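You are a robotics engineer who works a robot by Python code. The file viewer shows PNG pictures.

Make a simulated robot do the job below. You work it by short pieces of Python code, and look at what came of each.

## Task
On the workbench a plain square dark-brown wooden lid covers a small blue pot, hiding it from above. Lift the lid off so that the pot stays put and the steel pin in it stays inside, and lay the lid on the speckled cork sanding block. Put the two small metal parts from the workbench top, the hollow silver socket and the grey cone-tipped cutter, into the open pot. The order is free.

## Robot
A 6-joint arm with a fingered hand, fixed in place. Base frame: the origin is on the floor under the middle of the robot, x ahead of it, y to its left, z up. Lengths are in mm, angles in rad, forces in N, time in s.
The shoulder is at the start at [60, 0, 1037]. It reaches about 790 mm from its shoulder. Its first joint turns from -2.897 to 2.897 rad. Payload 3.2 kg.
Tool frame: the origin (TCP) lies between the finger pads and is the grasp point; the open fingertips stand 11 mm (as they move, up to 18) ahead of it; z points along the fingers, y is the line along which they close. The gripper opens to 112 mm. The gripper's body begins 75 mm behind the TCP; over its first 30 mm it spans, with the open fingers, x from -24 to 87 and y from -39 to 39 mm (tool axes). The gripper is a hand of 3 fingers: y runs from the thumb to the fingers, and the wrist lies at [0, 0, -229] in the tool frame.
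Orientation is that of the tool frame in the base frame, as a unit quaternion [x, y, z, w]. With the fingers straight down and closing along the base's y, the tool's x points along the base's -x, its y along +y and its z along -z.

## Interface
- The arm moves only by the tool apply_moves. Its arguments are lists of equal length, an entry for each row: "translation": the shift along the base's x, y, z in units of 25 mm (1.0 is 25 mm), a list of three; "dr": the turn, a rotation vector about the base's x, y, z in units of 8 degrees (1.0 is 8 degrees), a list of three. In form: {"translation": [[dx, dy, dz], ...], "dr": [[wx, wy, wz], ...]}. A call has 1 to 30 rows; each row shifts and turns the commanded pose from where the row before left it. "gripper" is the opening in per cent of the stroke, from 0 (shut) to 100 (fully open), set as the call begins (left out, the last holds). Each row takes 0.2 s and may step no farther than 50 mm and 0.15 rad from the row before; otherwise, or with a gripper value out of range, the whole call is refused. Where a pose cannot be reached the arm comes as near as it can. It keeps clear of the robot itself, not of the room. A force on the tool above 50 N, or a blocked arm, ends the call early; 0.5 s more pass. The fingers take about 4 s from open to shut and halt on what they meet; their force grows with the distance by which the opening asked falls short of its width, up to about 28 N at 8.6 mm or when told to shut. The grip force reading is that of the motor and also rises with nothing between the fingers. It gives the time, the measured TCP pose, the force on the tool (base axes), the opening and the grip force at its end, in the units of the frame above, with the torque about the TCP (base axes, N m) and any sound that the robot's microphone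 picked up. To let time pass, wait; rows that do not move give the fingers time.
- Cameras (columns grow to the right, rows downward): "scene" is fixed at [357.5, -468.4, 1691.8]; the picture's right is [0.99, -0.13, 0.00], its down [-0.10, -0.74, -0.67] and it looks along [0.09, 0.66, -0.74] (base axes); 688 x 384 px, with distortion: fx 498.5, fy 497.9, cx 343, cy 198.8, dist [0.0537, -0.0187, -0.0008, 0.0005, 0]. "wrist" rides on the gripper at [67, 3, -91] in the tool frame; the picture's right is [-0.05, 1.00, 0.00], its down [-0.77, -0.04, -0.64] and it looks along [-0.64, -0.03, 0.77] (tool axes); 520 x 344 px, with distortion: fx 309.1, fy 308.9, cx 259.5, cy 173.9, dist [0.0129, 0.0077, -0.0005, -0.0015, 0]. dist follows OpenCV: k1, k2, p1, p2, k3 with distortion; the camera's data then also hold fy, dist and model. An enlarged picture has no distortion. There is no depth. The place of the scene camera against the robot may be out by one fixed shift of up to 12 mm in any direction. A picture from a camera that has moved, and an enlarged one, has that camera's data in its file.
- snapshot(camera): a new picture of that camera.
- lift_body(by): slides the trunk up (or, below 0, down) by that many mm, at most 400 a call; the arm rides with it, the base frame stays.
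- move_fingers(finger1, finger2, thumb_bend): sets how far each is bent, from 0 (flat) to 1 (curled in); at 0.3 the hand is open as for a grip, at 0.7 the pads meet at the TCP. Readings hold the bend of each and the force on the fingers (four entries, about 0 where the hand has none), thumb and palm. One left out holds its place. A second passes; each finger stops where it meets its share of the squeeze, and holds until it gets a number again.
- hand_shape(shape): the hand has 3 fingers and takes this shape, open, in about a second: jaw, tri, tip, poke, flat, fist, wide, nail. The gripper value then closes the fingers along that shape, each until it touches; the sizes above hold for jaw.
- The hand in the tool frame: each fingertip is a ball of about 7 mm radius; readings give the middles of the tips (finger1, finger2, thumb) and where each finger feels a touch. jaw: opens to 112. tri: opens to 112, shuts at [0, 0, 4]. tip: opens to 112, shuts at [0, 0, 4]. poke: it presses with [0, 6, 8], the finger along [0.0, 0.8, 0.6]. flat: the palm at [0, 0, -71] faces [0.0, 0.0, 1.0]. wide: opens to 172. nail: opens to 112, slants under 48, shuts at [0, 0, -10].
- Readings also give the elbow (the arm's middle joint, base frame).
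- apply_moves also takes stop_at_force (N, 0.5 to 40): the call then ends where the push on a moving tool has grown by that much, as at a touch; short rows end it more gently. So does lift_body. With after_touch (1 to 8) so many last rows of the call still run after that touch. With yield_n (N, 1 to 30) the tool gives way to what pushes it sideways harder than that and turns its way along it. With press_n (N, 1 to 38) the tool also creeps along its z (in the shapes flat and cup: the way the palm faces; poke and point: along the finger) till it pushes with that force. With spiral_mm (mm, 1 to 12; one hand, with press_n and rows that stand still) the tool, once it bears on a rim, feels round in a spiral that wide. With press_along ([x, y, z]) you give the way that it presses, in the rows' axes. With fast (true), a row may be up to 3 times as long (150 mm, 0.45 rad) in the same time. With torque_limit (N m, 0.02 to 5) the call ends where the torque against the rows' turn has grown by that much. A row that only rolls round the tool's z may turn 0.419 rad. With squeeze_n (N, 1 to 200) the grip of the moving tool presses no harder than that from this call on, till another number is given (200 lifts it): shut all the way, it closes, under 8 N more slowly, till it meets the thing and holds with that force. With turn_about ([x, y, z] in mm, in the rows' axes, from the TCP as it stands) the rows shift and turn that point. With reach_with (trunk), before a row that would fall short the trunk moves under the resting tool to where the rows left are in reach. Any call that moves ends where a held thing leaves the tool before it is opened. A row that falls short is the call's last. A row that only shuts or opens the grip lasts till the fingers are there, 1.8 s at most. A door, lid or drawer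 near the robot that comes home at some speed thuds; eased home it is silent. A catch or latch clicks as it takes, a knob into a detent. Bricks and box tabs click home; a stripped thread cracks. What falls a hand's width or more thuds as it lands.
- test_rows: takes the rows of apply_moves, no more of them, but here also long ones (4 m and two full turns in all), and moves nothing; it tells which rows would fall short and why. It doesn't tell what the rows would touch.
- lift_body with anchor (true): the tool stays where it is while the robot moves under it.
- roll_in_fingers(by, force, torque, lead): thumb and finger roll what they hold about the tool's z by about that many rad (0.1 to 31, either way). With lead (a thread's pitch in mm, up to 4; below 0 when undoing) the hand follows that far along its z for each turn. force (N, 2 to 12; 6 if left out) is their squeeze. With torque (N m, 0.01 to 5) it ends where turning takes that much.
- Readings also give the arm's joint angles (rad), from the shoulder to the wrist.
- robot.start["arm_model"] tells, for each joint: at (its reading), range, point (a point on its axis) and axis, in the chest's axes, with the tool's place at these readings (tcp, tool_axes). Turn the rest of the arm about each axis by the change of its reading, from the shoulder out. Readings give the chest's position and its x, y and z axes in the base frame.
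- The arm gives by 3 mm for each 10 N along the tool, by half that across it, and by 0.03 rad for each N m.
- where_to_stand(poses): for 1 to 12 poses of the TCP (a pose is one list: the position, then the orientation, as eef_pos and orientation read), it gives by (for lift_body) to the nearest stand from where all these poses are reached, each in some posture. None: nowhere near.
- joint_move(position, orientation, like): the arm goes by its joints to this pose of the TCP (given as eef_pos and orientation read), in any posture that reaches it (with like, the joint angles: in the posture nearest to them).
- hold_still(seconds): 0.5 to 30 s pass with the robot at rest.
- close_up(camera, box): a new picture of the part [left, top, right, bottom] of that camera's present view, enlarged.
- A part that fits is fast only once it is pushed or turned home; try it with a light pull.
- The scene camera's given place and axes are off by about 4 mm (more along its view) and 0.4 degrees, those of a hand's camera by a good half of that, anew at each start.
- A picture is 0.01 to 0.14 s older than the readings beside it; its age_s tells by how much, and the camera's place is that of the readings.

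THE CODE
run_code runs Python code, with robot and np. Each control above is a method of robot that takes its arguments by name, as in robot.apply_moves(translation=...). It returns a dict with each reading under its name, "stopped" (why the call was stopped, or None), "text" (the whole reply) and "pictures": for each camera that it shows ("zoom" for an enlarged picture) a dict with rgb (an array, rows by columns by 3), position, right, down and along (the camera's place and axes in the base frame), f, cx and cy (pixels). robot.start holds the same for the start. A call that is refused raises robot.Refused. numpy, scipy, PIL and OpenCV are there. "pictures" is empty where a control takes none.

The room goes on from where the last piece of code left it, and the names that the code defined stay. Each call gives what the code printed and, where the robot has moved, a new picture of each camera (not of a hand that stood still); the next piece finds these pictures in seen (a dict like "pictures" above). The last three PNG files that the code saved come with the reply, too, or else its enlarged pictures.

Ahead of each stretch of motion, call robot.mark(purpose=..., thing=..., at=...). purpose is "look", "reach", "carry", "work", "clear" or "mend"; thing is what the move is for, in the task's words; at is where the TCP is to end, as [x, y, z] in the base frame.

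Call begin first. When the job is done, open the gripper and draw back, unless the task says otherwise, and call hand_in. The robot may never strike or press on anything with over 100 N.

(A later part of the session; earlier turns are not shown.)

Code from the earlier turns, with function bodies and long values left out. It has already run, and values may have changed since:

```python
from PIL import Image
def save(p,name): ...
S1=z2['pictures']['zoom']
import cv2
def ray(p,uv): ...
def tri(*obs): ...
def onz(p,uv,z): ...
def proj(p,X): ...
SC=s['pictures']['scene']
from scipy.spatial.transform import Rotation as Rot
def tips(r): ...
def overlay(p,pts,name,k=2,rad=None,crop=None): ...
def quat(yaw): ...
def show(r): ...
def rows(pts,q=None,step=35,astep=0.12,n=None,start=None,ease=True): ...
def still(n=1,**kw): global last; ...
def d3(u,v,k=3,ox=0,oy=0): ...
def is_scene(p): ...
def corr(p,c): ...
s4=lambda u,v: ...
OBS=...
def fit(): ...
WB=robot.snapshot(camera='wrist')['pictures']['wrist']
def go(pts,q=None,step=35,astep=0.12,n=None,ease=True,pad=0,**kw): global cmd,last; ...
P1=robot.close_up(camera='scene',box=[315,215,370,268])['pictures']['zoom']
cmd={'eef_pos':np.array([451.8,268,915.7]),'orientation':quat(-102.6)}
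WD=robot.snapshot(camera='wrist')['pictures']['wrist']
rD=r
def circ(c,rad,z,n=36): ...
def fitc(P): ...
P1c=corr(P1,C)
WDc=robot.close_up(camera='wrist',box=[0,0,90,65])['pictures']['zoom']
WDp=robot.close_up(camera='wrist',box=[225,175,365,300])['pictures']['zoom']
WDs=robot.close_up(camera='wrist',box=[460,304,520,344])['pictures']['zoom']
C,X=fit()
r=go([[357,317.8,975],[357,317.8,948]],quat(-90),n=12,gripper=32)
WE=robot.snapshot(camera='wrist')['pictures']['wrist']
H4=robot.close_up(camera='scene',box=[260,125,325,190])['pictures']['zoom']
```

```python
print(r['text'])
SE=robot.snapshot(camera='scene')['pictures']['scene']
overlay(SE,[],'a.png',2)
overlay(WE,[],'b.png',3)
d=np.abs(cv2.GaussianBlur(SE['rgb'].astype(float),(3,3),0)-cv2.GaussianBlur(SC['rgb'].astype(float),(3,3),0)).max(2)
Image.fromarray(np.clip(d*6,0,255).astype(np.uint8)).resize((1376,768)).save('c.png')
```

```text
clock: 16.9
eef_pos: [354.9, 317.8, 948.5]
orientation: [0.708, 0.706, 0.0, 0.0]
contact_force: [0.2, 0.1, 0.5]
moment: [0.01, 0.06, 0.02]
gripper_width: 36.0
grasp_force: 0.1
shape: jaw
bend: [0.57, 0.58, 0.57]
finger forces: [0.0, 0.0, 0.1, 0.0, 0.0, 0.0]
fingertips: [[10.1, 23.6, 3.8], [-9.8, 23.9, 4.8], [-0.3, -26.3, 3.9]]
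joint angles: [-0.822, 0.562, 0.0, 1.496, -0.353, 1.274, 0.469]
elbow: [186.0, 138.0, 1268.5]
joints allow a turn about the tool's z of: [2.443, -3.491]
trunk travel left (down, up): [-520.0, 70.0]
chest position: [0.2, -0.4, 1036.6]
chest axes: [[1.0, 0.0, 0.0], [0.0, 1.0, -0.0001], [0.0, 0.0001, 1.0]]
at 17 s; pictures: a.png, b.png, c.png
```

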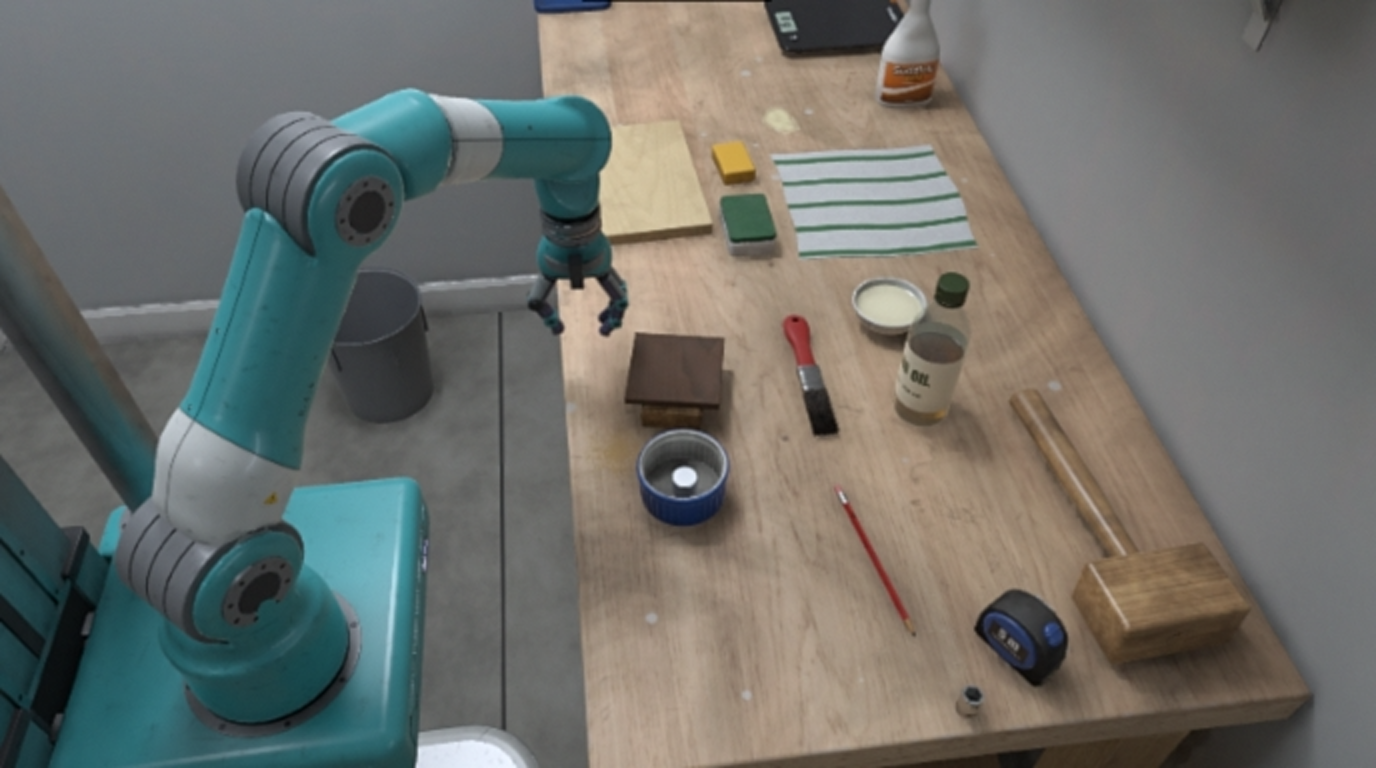

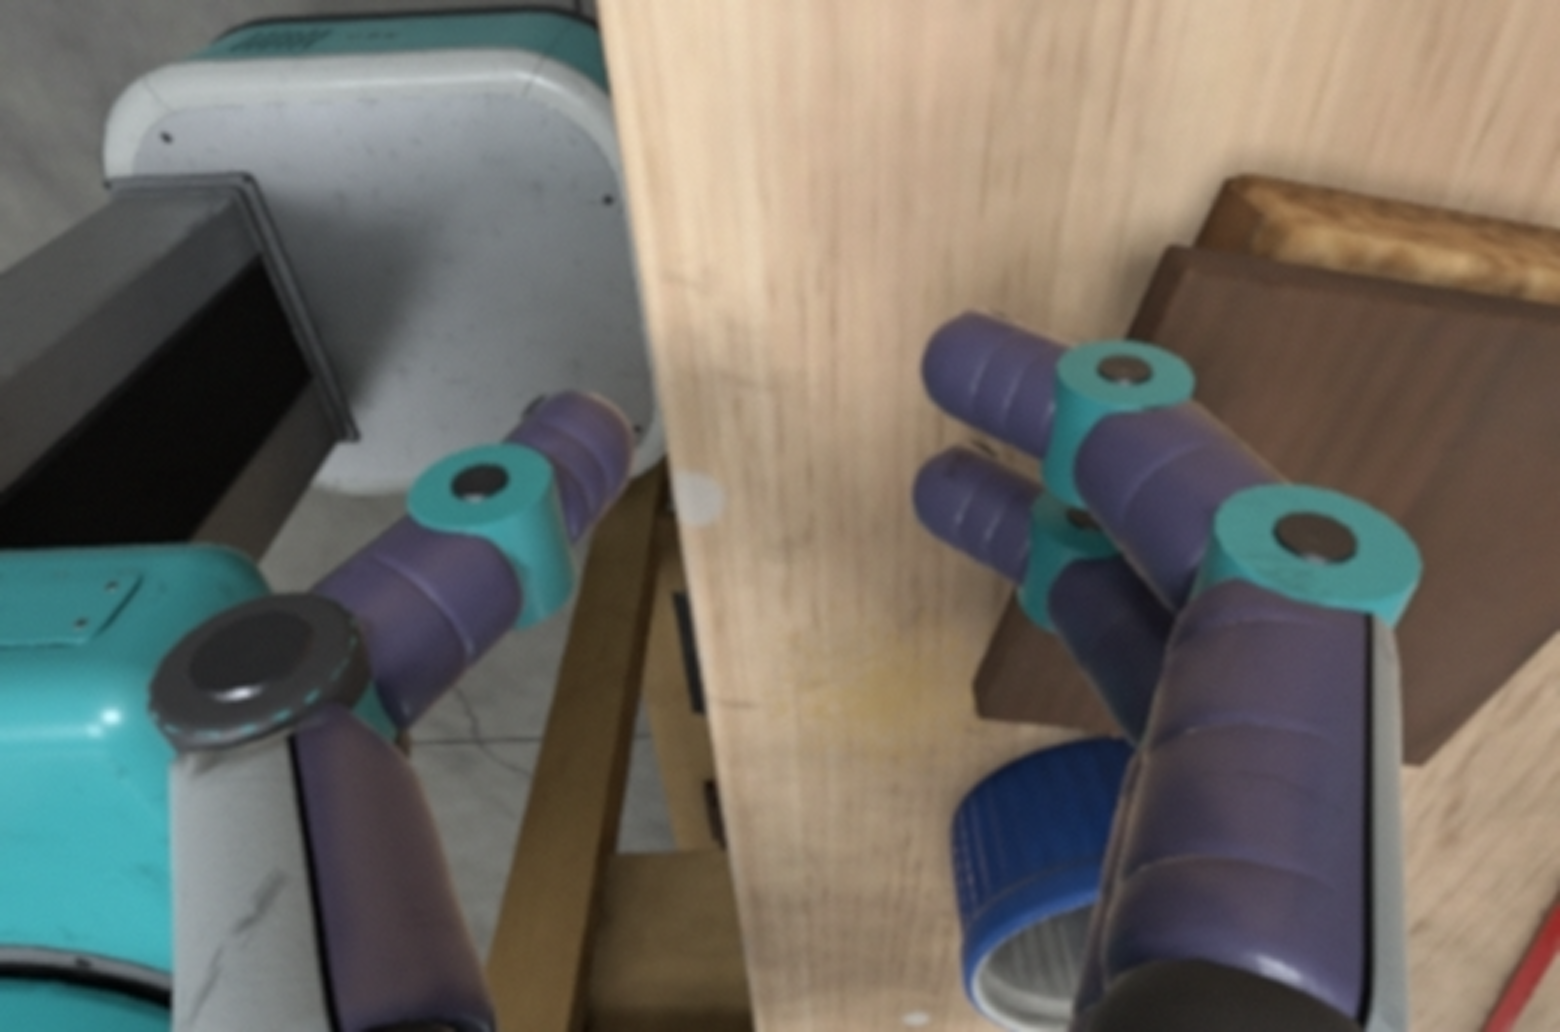

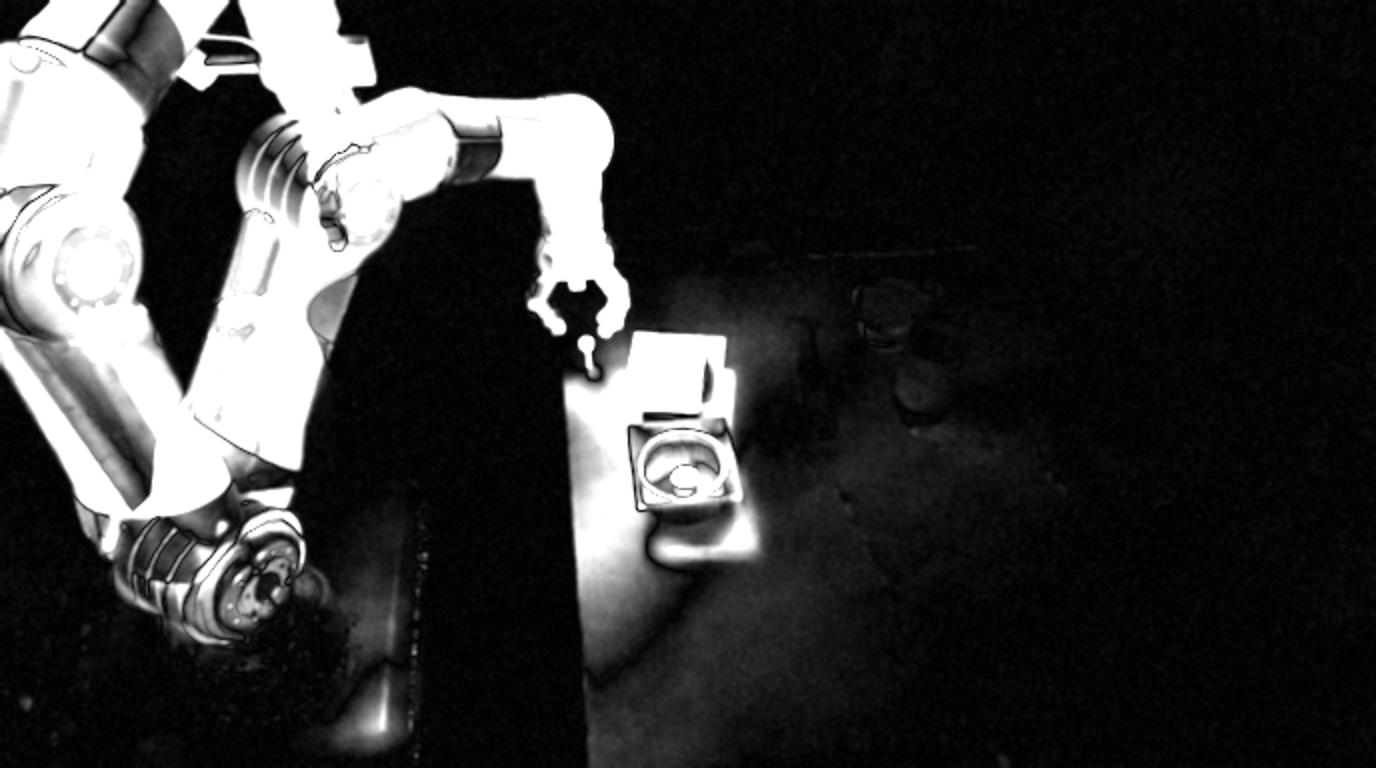

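```python
print(r['pictures'].keys(), rD['text'])
A=robot.close_up(camera='scene',box=[255,90,335,175]);print(A['text']);overlay(A['pictures']['zoom'],[],'a.png',2)
B=robot.close_up(camera='scene',box=[150,170,310,384])['pictures']['zoom'];overlay(B,[],'b.png',2)
if r['pictures']:
    ims=[cv2.resize(p['rgb'],(688,int(688*p['rgb'].shape[0]/p['rgb'].shape[1]))) for p in r['pictures'].values()]
    Image.fromarray(np.vstack(ims)).save('c.png')
```

```text
dict_keys([]) clock: 14.2
eef_pos: [451.0, 268.7, 975.2]
orientation: [0.78, 0.626, 0.0, 0.0]
contact_force: [0.0, -0.5, 0.5]
moment: [0.01, 0.02, 0.02]
gripper_width: 112.0
grasp_force: 0.0
shape: jaw
bend: [0.3, 0.3, 0.28]
finger forces: [0.1, 0.0, 0.1, 0.1, 0.1, 0.0]
fingertips: [[9.7, 62.2, 4.8], [-9.5, 63.2, 5.4], [0.4, -63.7, 3.9]]
joint angles: [-0.602, 0.686, 0.0, 1.164, -0.45, 1.536, 0.37]
elbow: [238.1, 121.0, 1245.6]
joints allow a turn about the tool's z of: [2.618, -3.316]
trunk travel left (down, up): [-520.0, 70.0]
chest position: [0.1, -0.5, 1036.6]
chest axes: [[1.0, 0.0, 0.0001], [0.0, 1.0, 0.0], [-0.0001, 0.0, 1.0]]
4.50 times; it has an f, cx and cy of its own
at 17 s; pictures: a.png, b.png
```

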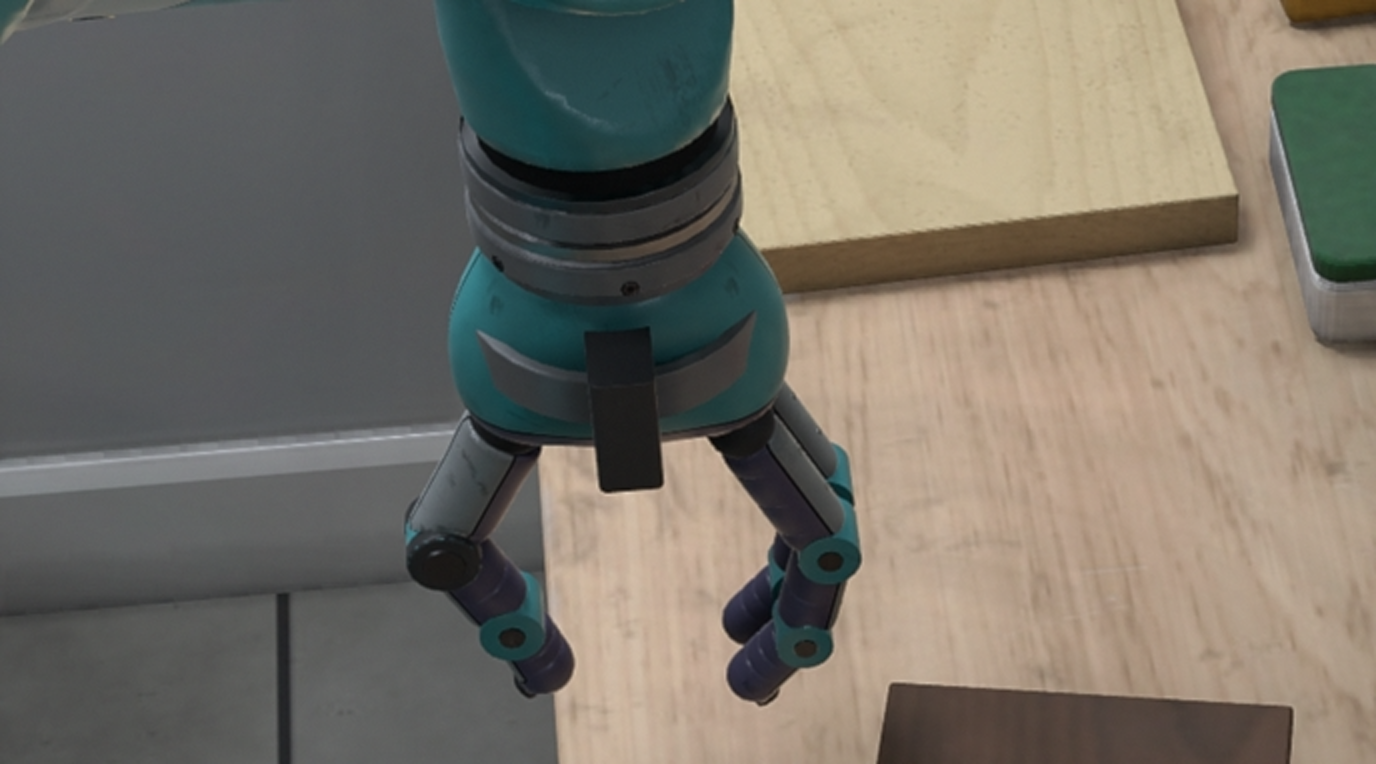

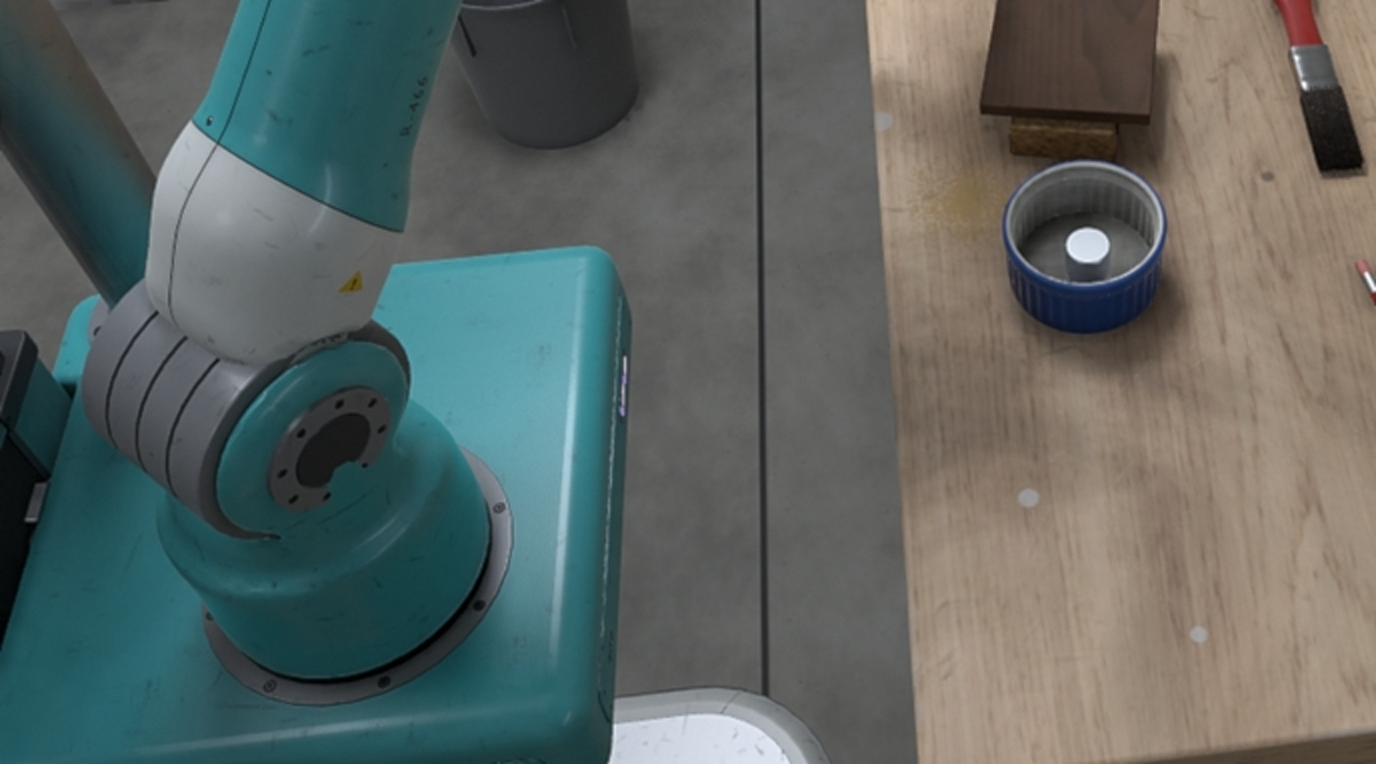

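```python
robot.mark(purpose='look',thing='grey cone-tipped cutter',at=[357,317.8,948])
h=robot.hold_still(seconds=0.5);print(h['text'])
A=robot.close_up(camera='wrist',box=[0,0,230,150])['pictures']['zoom'];overlay(A,[],'a.png',2)
B=robot.close_up(camera='wrist',box=[110,140,270,344])['pictures']['zoom'];overlay(B,[],'b.png',2)
for P in ([330,318,0],[250,318,0],[300,450,0],[400,318,0]): print(P,proj(corr(SE,C),P),proj(corr(WE,C),P))
```

```text
clock: 17.4
eef_pos: [355.0, 317.9, 948.9]
orientation: [0.708, 0.706, 0.001, -0.001]
contact_force: [0.6, 0.4, -0.4]
mean force: [-0.14, -0.5, -0.41]
moment: [0.0, 0.03, -0.03]
gripper_width: 36.0
grasp_force: 0.0
shape: jaw
bend: [0.57, 0.58, 0.57]
finger forces: [0.1, 0.0, 0.0, 0.0, 0.0, 0.0]
fingertips: [[10.1, 23.6, 3.8], [-9.8, 23.9, 4.8], [-0.3, -26.3, 3.9]]
joint angles: [-0.822, 0.562, 0.0, 1.496, -0.353, 1.274, 0.469]
elbow: [186.0, 138.0, 1268.5]
trunk travel left (down, up): [-520.0, 70.0]
chest position: [0.2, -0.3, 1036.6]
chest axes: [[1.0, 0.0, 0.0], [0.0, 1.0, -0.0001], [0.0, 0.0001, 1.0]]
[330, 318, 0] [303.6 354.8] [250.5 -49.8]
[250, 318, 0] [280.9 357.6] [221.1 -48.1]
[300, 450, 0] [293.  322.1] [ 234.2 -117.7]
[400, 318, 0] [323.2 352.4] [276.3 -51.4]
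at 17 s; pictures: scene, wrist, a.png, b.png
```

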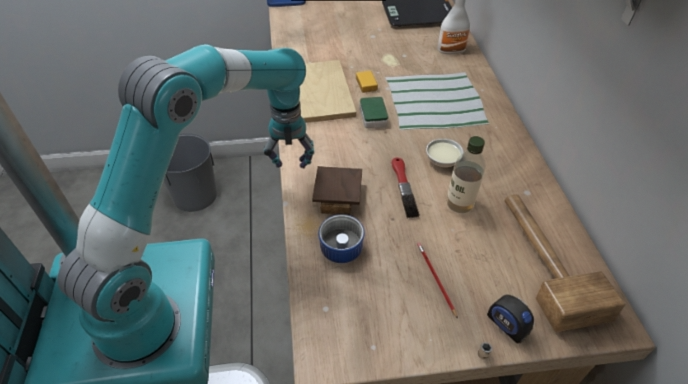

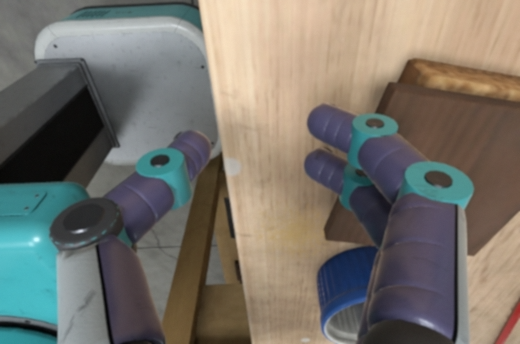

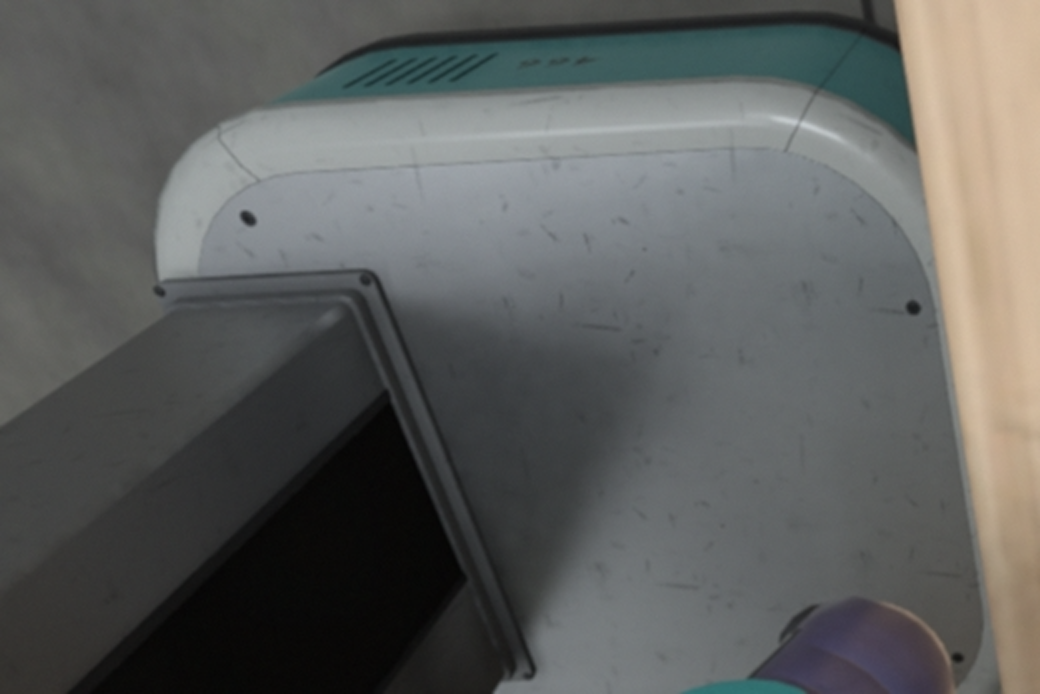

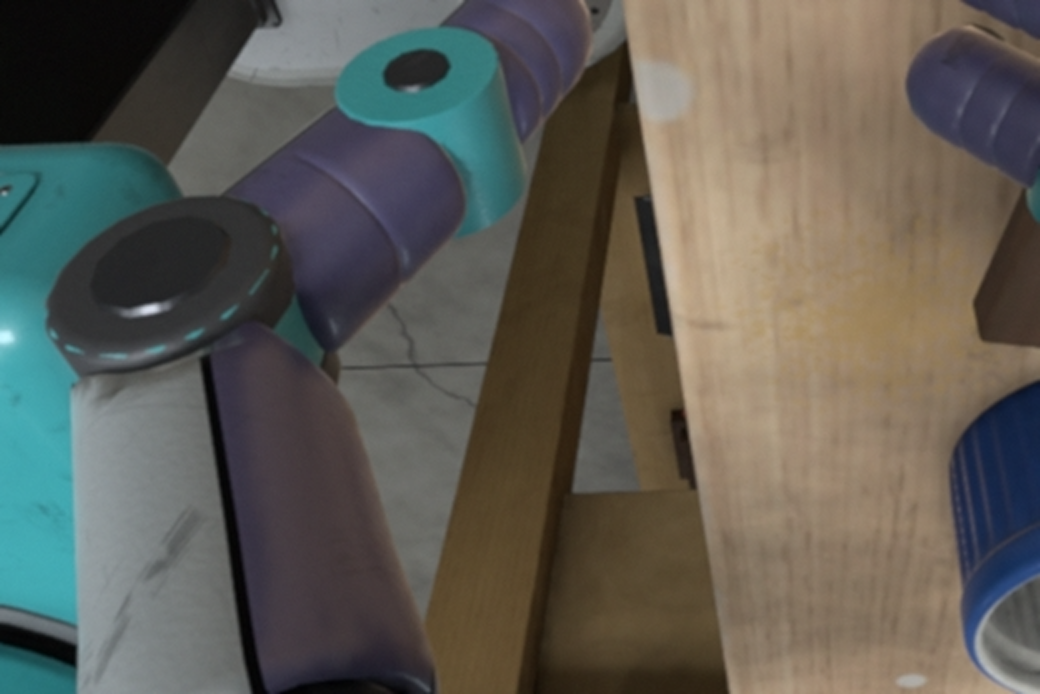

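```python
S1n=robot.close_up(camera='scene',box=[455,325,515,375])['pictures']['zoom']
S1c=corr(S1n,C)
b=onz(S1c,(332,228),879.4);print('base',b,onz(corr(WDs,C),d3(568,300,2),879.4))
for z in (905,910,913,916,920): print(z,onz(S1c,(356.5,171),z))
print(tri((S1c,(356.5,171)),(corr(WDs,C),d3(790,695,2))))
overlay(S1c,circ([651.3,-128],9.2,879.4,18)+circ([651.3,-128],9,915,18),'a.png',2)
def qt(yaw,ty=0,tx=0): return (Rot.from_euler('z',yaw,degrees=True)*Rot.from_euler('y',-ty,degrees=True)*Rot.from_euler('x',tx,degrees=True)*Rot.from_quat([0,1,0,0])).as_quat()
def test(poses):
    p=np.array(cmd['eef_pos']);R=Rot.from_quat(cmd['orientation']);T=[];D=[]
    for P,q in poses:
        T.append(((np.array(P)-p)/25).tolist());D.append(((Rot.from_quat(q)*R.inv()).as_rotvec()/np.radians(8)).tolist());p=np.array(P);R=Rot.from_quat(q)
    return robot.test_rows(translation=T,dr=D)['text']
for t in (14,17,20,23):
    print(t,Rot.from_quat(qt(-12,t)).apply([0,0,100]),test([([635,-125,980],qt(-12,t)),([650,-128,910],qt(-12,t))]))
```

```text
base [ 652.4 -127.6  879.4] [ 652.2 -130.3  879.4]
905 [ 652.8 -126.3  905. ]
910 [ 651.  -128.4  910. ]
913 [ 649.9 -129.7  913. ]
916 [ 648.8 -131.   916. ]
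920 [ 647.3 -132.8  920. ]
(array([ 651.3, -127.8,  908.2]), [0.4, 0.4])
14 [ 23.7  -5.  -97. ] every row is in reach
fingertips at the last pose, as now bent (base frame): [[645.0, -102.0, 904.0], [664.0, -106.0, 909.0], [644.0, -153.0, 907.0]]
17 [ 28.6  -6.1 -95.6] every row is in reach
fingertips at the last pose, as now bent (base frame): [[645.0, -102.0, 904.0], [664.0, -106.0, 910.0], [644.0, -153.0, 907.0]]
20 [ 33.5  -7.1 -94. ] every row is in reach
fingertips at the last pose, as now bent (base frame): [[646.0, -102.0, 903.0], [664.0, -106.0, 910.0], [645.0, -153.0, 907.0]]
23 [ 38.2  -8.1 -92.1] every row is in reach
fingertips at the last pose, as now bent (base frame): [[646.0, -103.0, 903.0], [664.0, -106.0, 911.0], [645.0, -153.0, 907.0]]
at 17 s; pictures: scene, wrist, a.png
```

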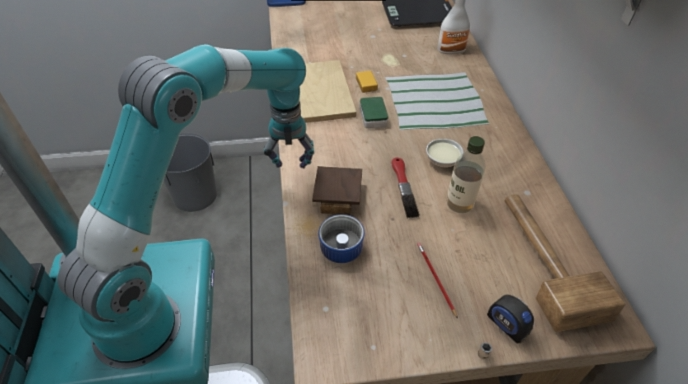

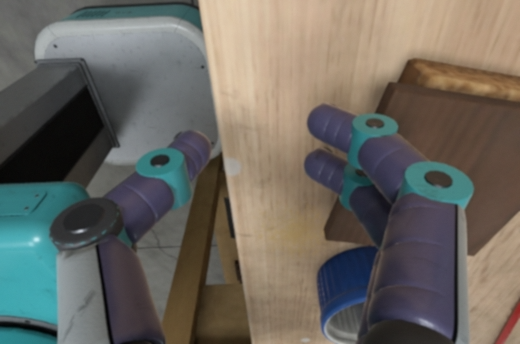

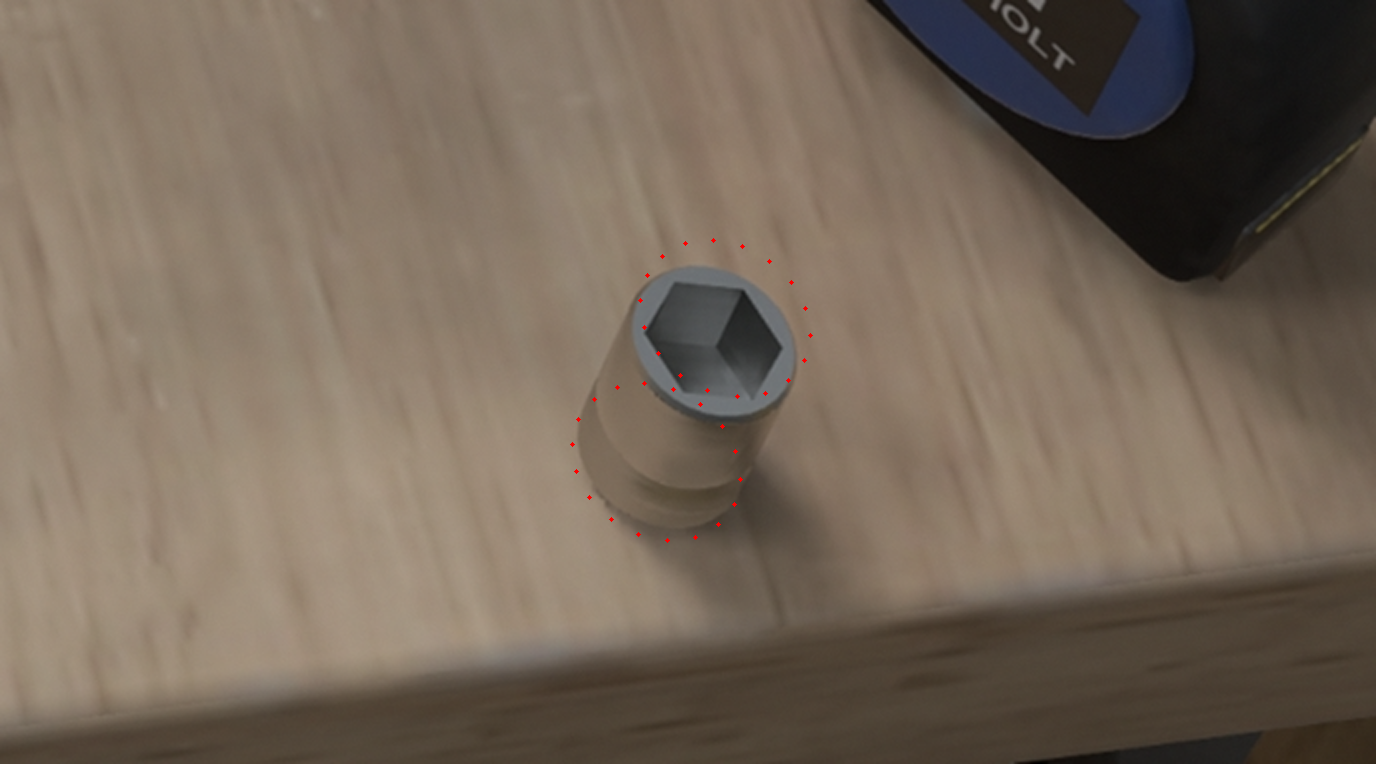

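```python
robot.mark(purpose='reach',thing='hollow silver socket',at=[650.5,-129,903])
r=go([[385,275,1000],[632,-125,995],[640,-126.5,955]],qt(-12,16),step=40)
print(r['text'])
WF=robot.snapshot(camera='wrist')['pictures']['wrist'];rF=r
SF=robot.snapshot(camera='scene')['pictures']['scene']
overlay(SF,[],'a.png',2)
overlay(corr(WF,C),circ([651.8,-128],9,879.4,18)+circ([651.8,-128],9,908,18),'b.png',3)
```

```text
{'stopped': None, 'clock': 21.3, 'eef_pos': [638.1, -127.7, 952.6], 'orientation': [0.104, 0.985, -0.017, 0.14], 'contact_force': [0.0, -0.6, 0.5], 'moment': [-0.01, 0.0, 0.02], 'gripper_width': 36.0, 'grasp_force': 0.1, 'finger forces': [0.1, 0.0, 0.1, 0.0, 0.1, 0.1], 'fingertips': [[10.1, 23.6, 3.8], [-9.8, 23.9, 4.8], [-0.3, -26.3, 3.9]], 'joint angles': [0.216, 0.988, 0.0, 0.707, -0.391, 1.375, -1.967]}
clock: 21.3
eef_pos: [638.1, -127.7, 952.6]
orientation: [0.104, 0.985, -0.017, 0.14]
contact_force: [0.0, -0.6, 0.5]
moment: [-0.01, 0.0, 0.02]
gripper_width: 36.0
grasp_force: 0.1
shape: jaw
bend: [0.57, 0.58, 0.57]
finger forces: [0.1, 0.0, 0.1, 0.0, 0.1, 0.1]
fingertips: [[10.1, 23.6, 3.8], [-9.8, 23.9, 4.8], [-0.3, -26.3, 3.9]]
joint angles: [0.216, 0.988, 0.0, 0.707, -0.391, 1.375, -1.967]
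elbow: [321.2, -56.4, 1171.5]
joints allow a turn about the tool's z of: [4.887, -1.047]
trunk travel left (down, up): [-520.0, 70.0]
chest position: [0.1, -0.4, 1036.6]
chest axes: [[1.0, 0.0, 0.0001], [0.0, 1.0, -0.0001], [-0.0001, 0.0001, 1.0]]
at 21 s; pictures: scene, wrist, a.png, b.png
```

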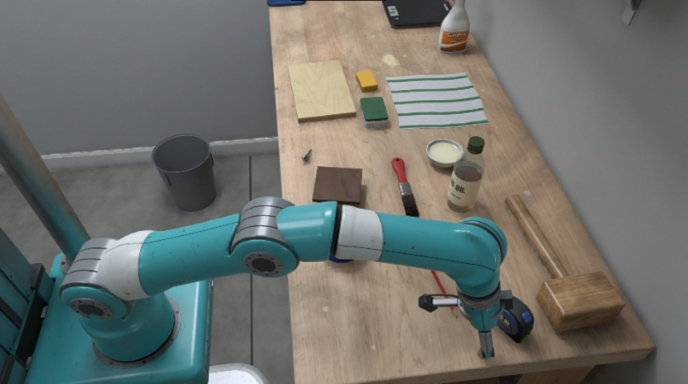

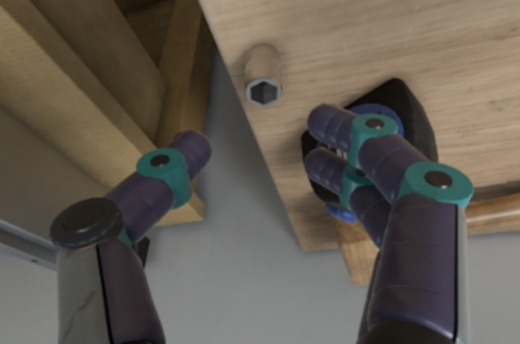

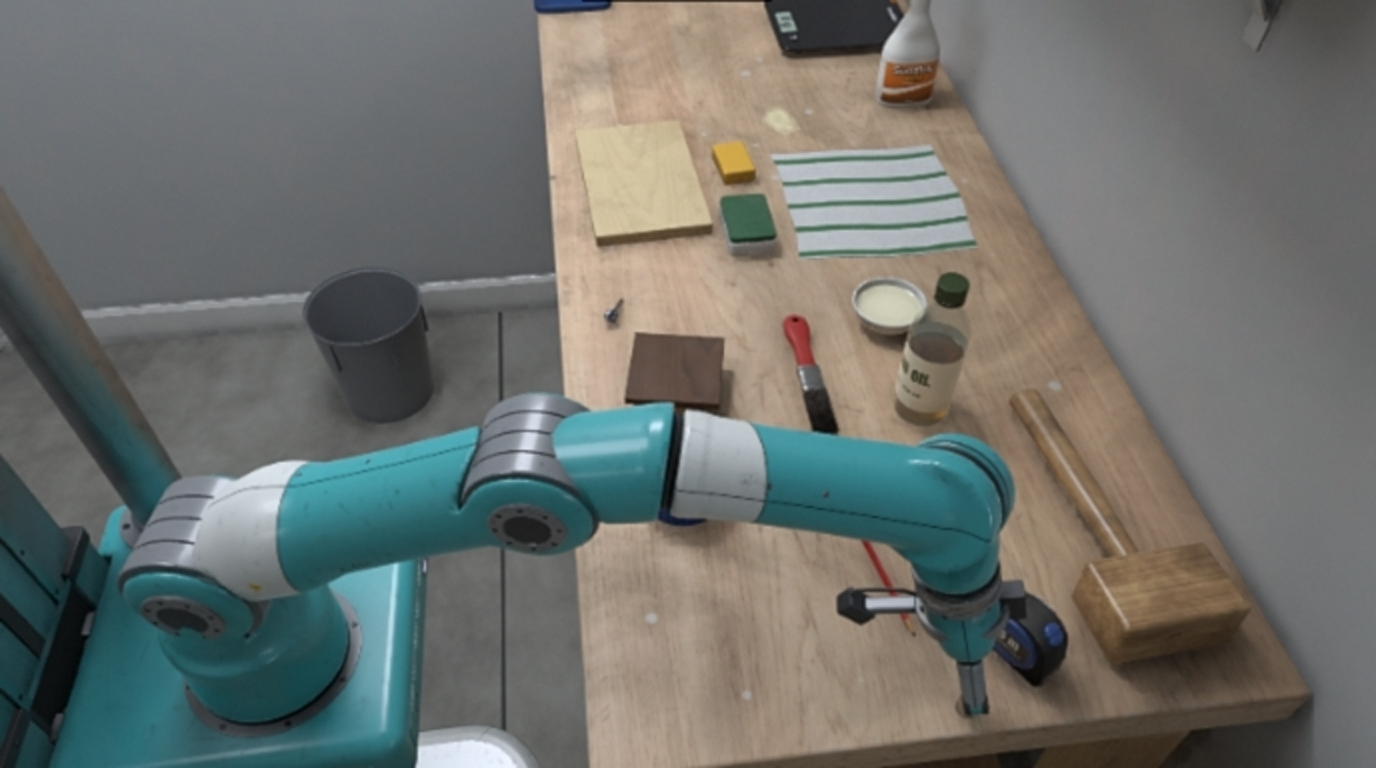

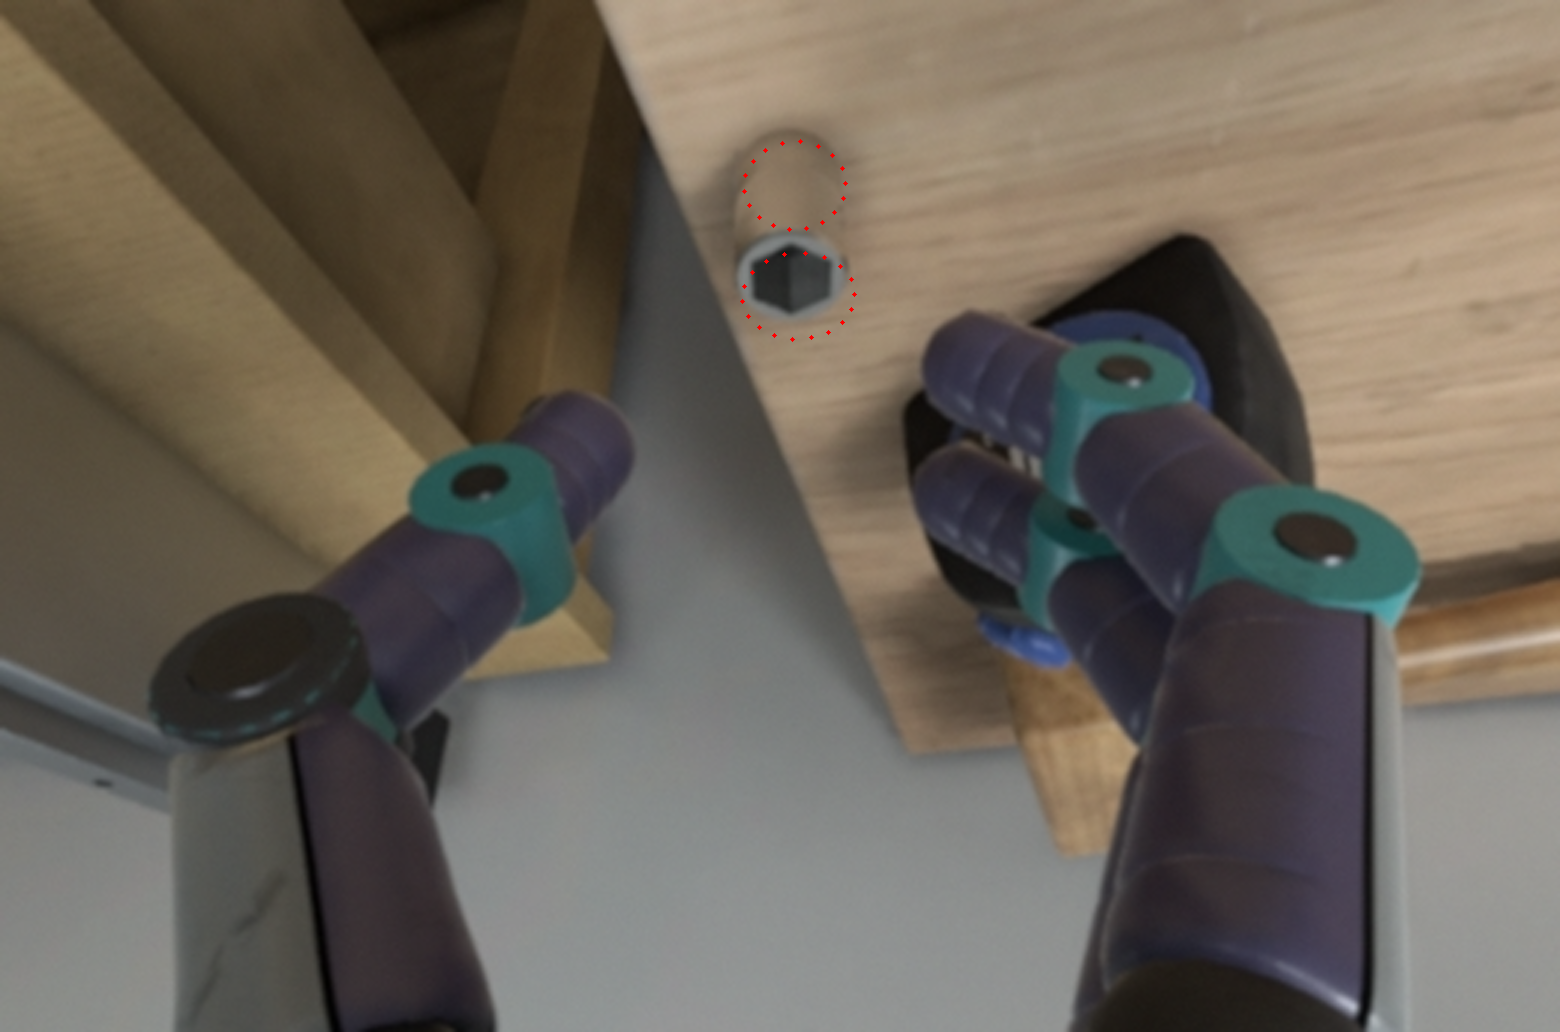

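```python
WFc=corr(WF,C)
print(tri((S1c,(356.5,171)),(WFc,d3(791,278)),(corr(WDs,C),d3(790,695,2))))
for z in (904,906,908): print(z,onz(WFc,d3(791,278),z))
print(onz(WFc,d3(790,175),879.4))
K1=robot.close_up(camera='scene',box=[290,143,325,170])['pictures']['zoom'];overlay(K1,[],'a.png',2)
WFz=robot.close_up(camera='wrist',box=[225,35,305,115])['pictures']['zoom']
overlay(corr(WFz,C),circ([649.5,-128.5],9,879.4,18)+circ([649.5,-128.5],9,906.5,18),'b.png',2)
```

```text
(array([ 650.6, -128.1,  907.4]), [1.4, 2.0, 0.7])
904 [ 650.9 -128.9  904. ]
906 [ 649.3 -128.5  906. ]
908 [ 647.6 -128.2  908. ]
[ 649.2 -128.2  879.4]
at 21 s; pictures: a.png, b.png
```

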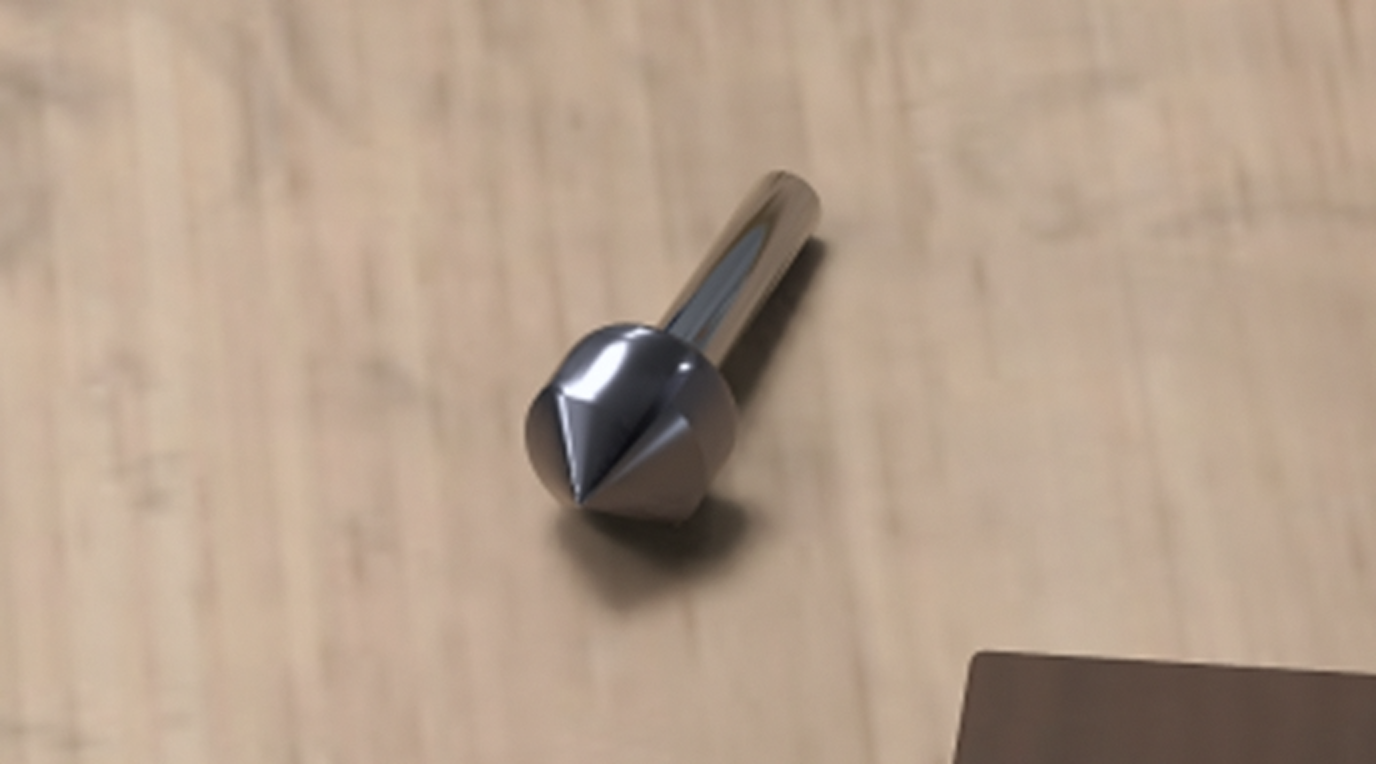

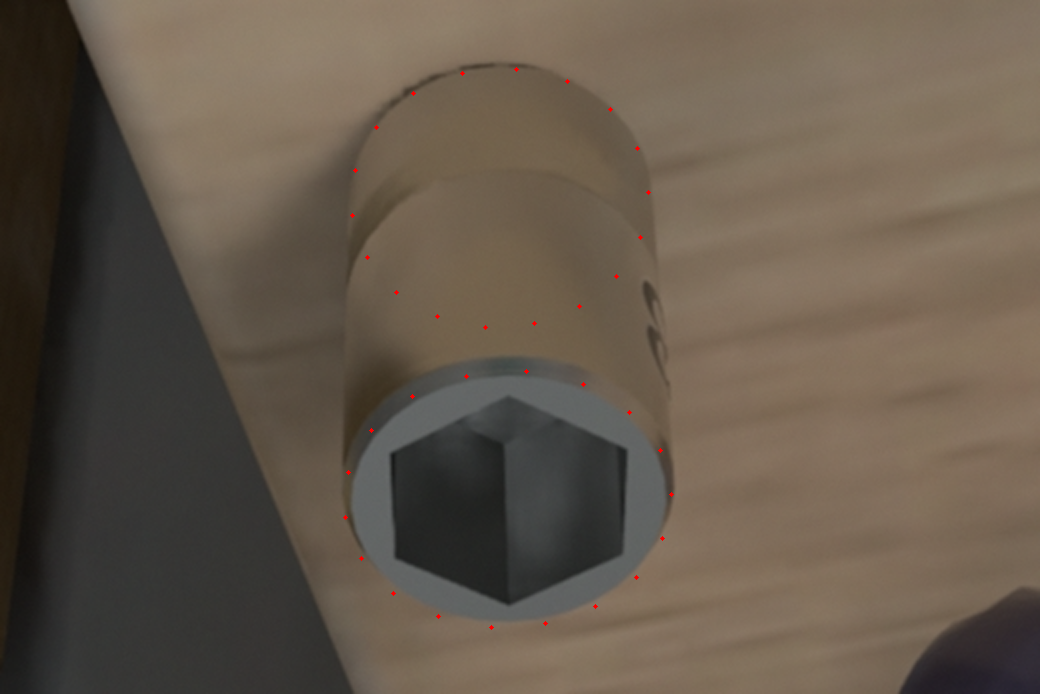

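```python
robot.mark(purpose='reach',thing='hollow silver socket',at=[649,-128.6,903])
r=go([[649.2,-128.5,903.3]],n=6)
WG=robot.snapshot(camera='wrist')['pictures']['wrist'];rG=r
overlay(corr(WG,C),circ([649.4,-128.5],9,879.4,18)+circ([649.4,-128.5],9,906.2,18)+list(tips(r)),'b.png',4,crop=(140,50,400,240))
print(tips(r))
```

```text
{'stopped': None, 'clock': 22.9, 'eef_pos': [649.2, -127.5, 903.4], 'orientation': [0.105, 0.984, -0.017, 0.14], 'contact_force': [0.7, -0.3, 0.1], 'moment': [-0.01, 0.0, 0.0], 'gripper_width': 36.0, 'grasp_force': 0.0, 'finger forces': [0.0, 0.0, 0.0, 0.1, 0.0, 0.0], 'fingertips': [[10.1, 23.6, 3.8], [-9.8, 23.9, 4.8], [-0.3, -26.3, 3.9]], 'joint angles': [0.213, 1.08, 0.0, 0.705, -0.354, 1.264, -1.92]}
[[ 645.7 -102.6  896.8]
 [ 664.8 -106.4  901.4]
 [ 645.  -153.5  899.8]]
at 23 s; pictures: scene, wrist, b.png
```

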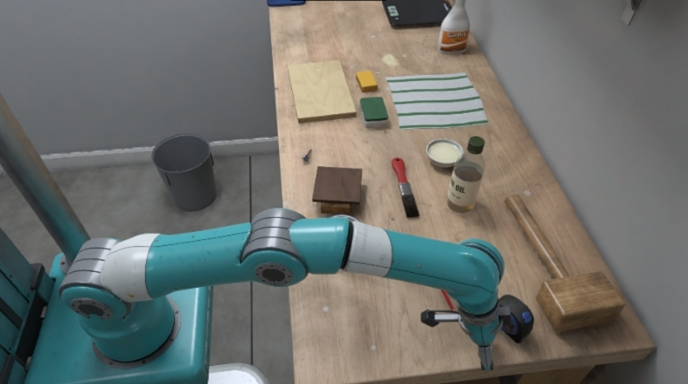

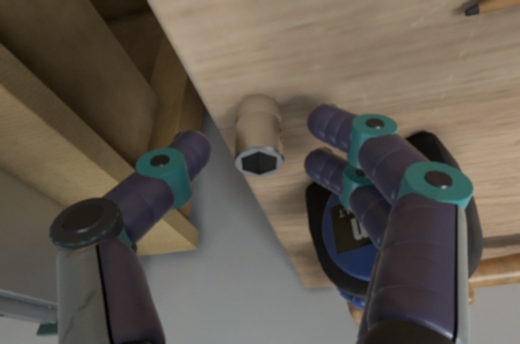

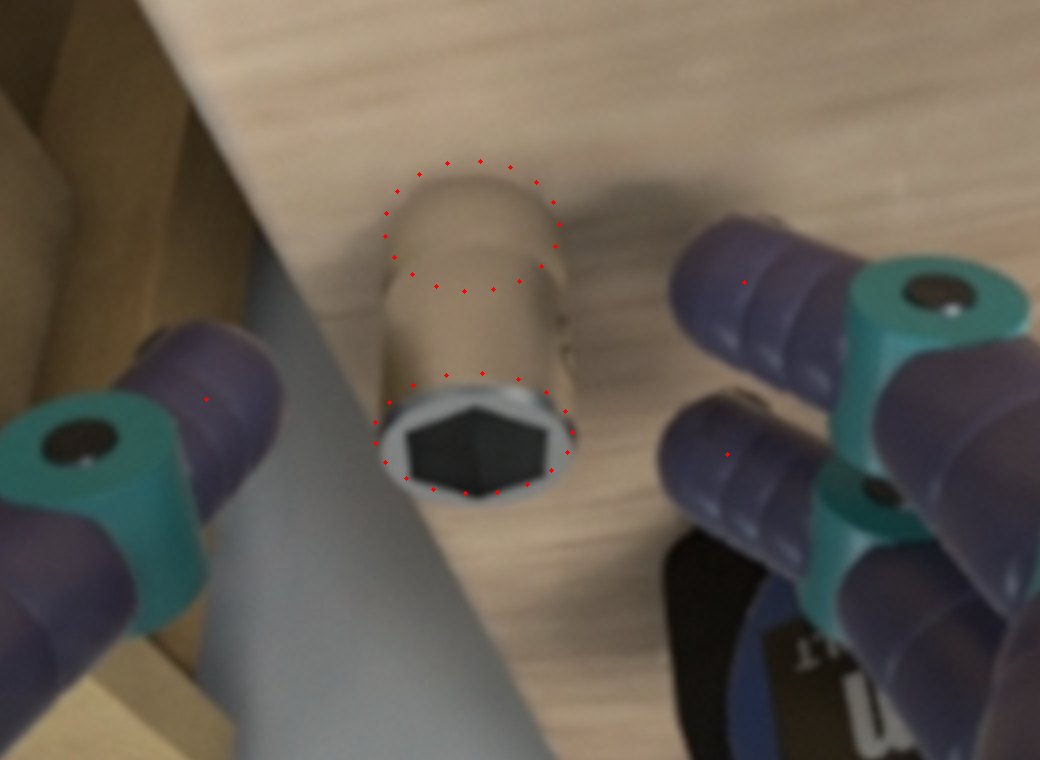

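```python
r=go([cmd['eef_pos']],n=1,gripper=0,squeeze_n=7)
print(r['text'])
WH=robot.snapshot(camera='wrist')['pictures']['wrist'];rH=r
overlay(corr(WH,C),list(tips(r)),'b.png',4,crop=(140,50,400,240))
```

```text
{'stopped': None, 'clock': 24.8, 'eef_pos': [648.9, -127.6, 903.6], 'orientation': [0.105, 0.984, -0.017, 0.14], 'contact_force': [0.3, -0.3, 0.3], 'moment': [0.0, 0.02, -0.02], 'gripper_width': 12.0, 'grasp_force': 7.3, 'finger forces': [3.3, 2.9, 0.1, 0.0, 5.8, 0.0], 'fingertips': [[10.8, 14.5, 4.2], [-10.3, 12.1, 3.8], [-1.0, -10.8, 2.5]], 'joint angles': [0.213, 1.079, 0.0, 0.709, -0.354, 1.262, -1.92]}
clock: 24.8
eef_pos: [648.9, -127.6, 903.6]
orientation: [0.105, 0.984, -0.017, 0.14]
contact_force: [0.3, -0.3, 0.3]
mean force: [0.0, -0.23, 0.08]
moment: [0.0, 0.02, -0.02]
gripper_width: 12.0
grasp_force: 7.3
shape: jaw
bend: [0.65, 0.66, 0.67]
finger forces: [3.3, 2.9, 0.1, 0.0, 5.8, 0.0]
fingertips: [[10.8, 14.5, 4.2], [-10.3, 12.1, 3.8], [-1.0, -10.8, 2.5]]
touch: [[6.0, 11.6, 4.9], [-4.9, 10.9, 3.1], [-0.4, -5.2, 2.4]]
joint angles: [0.213, 1.079, 0.0, 0.709, -0.354, 1.262, -1.92]
elbow: [327.7, -57.4, 1147.8]
joints allow a turn about the tool's z of: [4.887, -1.047]
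trunk travel left (down, up): [-520.0, 70.0]
chest position: [0.2, -0.5, 1036.6]
chest axes: [[1.0, 0.0, 0.0], [0.0, 1.0, 0.0], [0.0, 0.0, 1.0]]
at 25 s; pictures: scene, wrist, b.png
```

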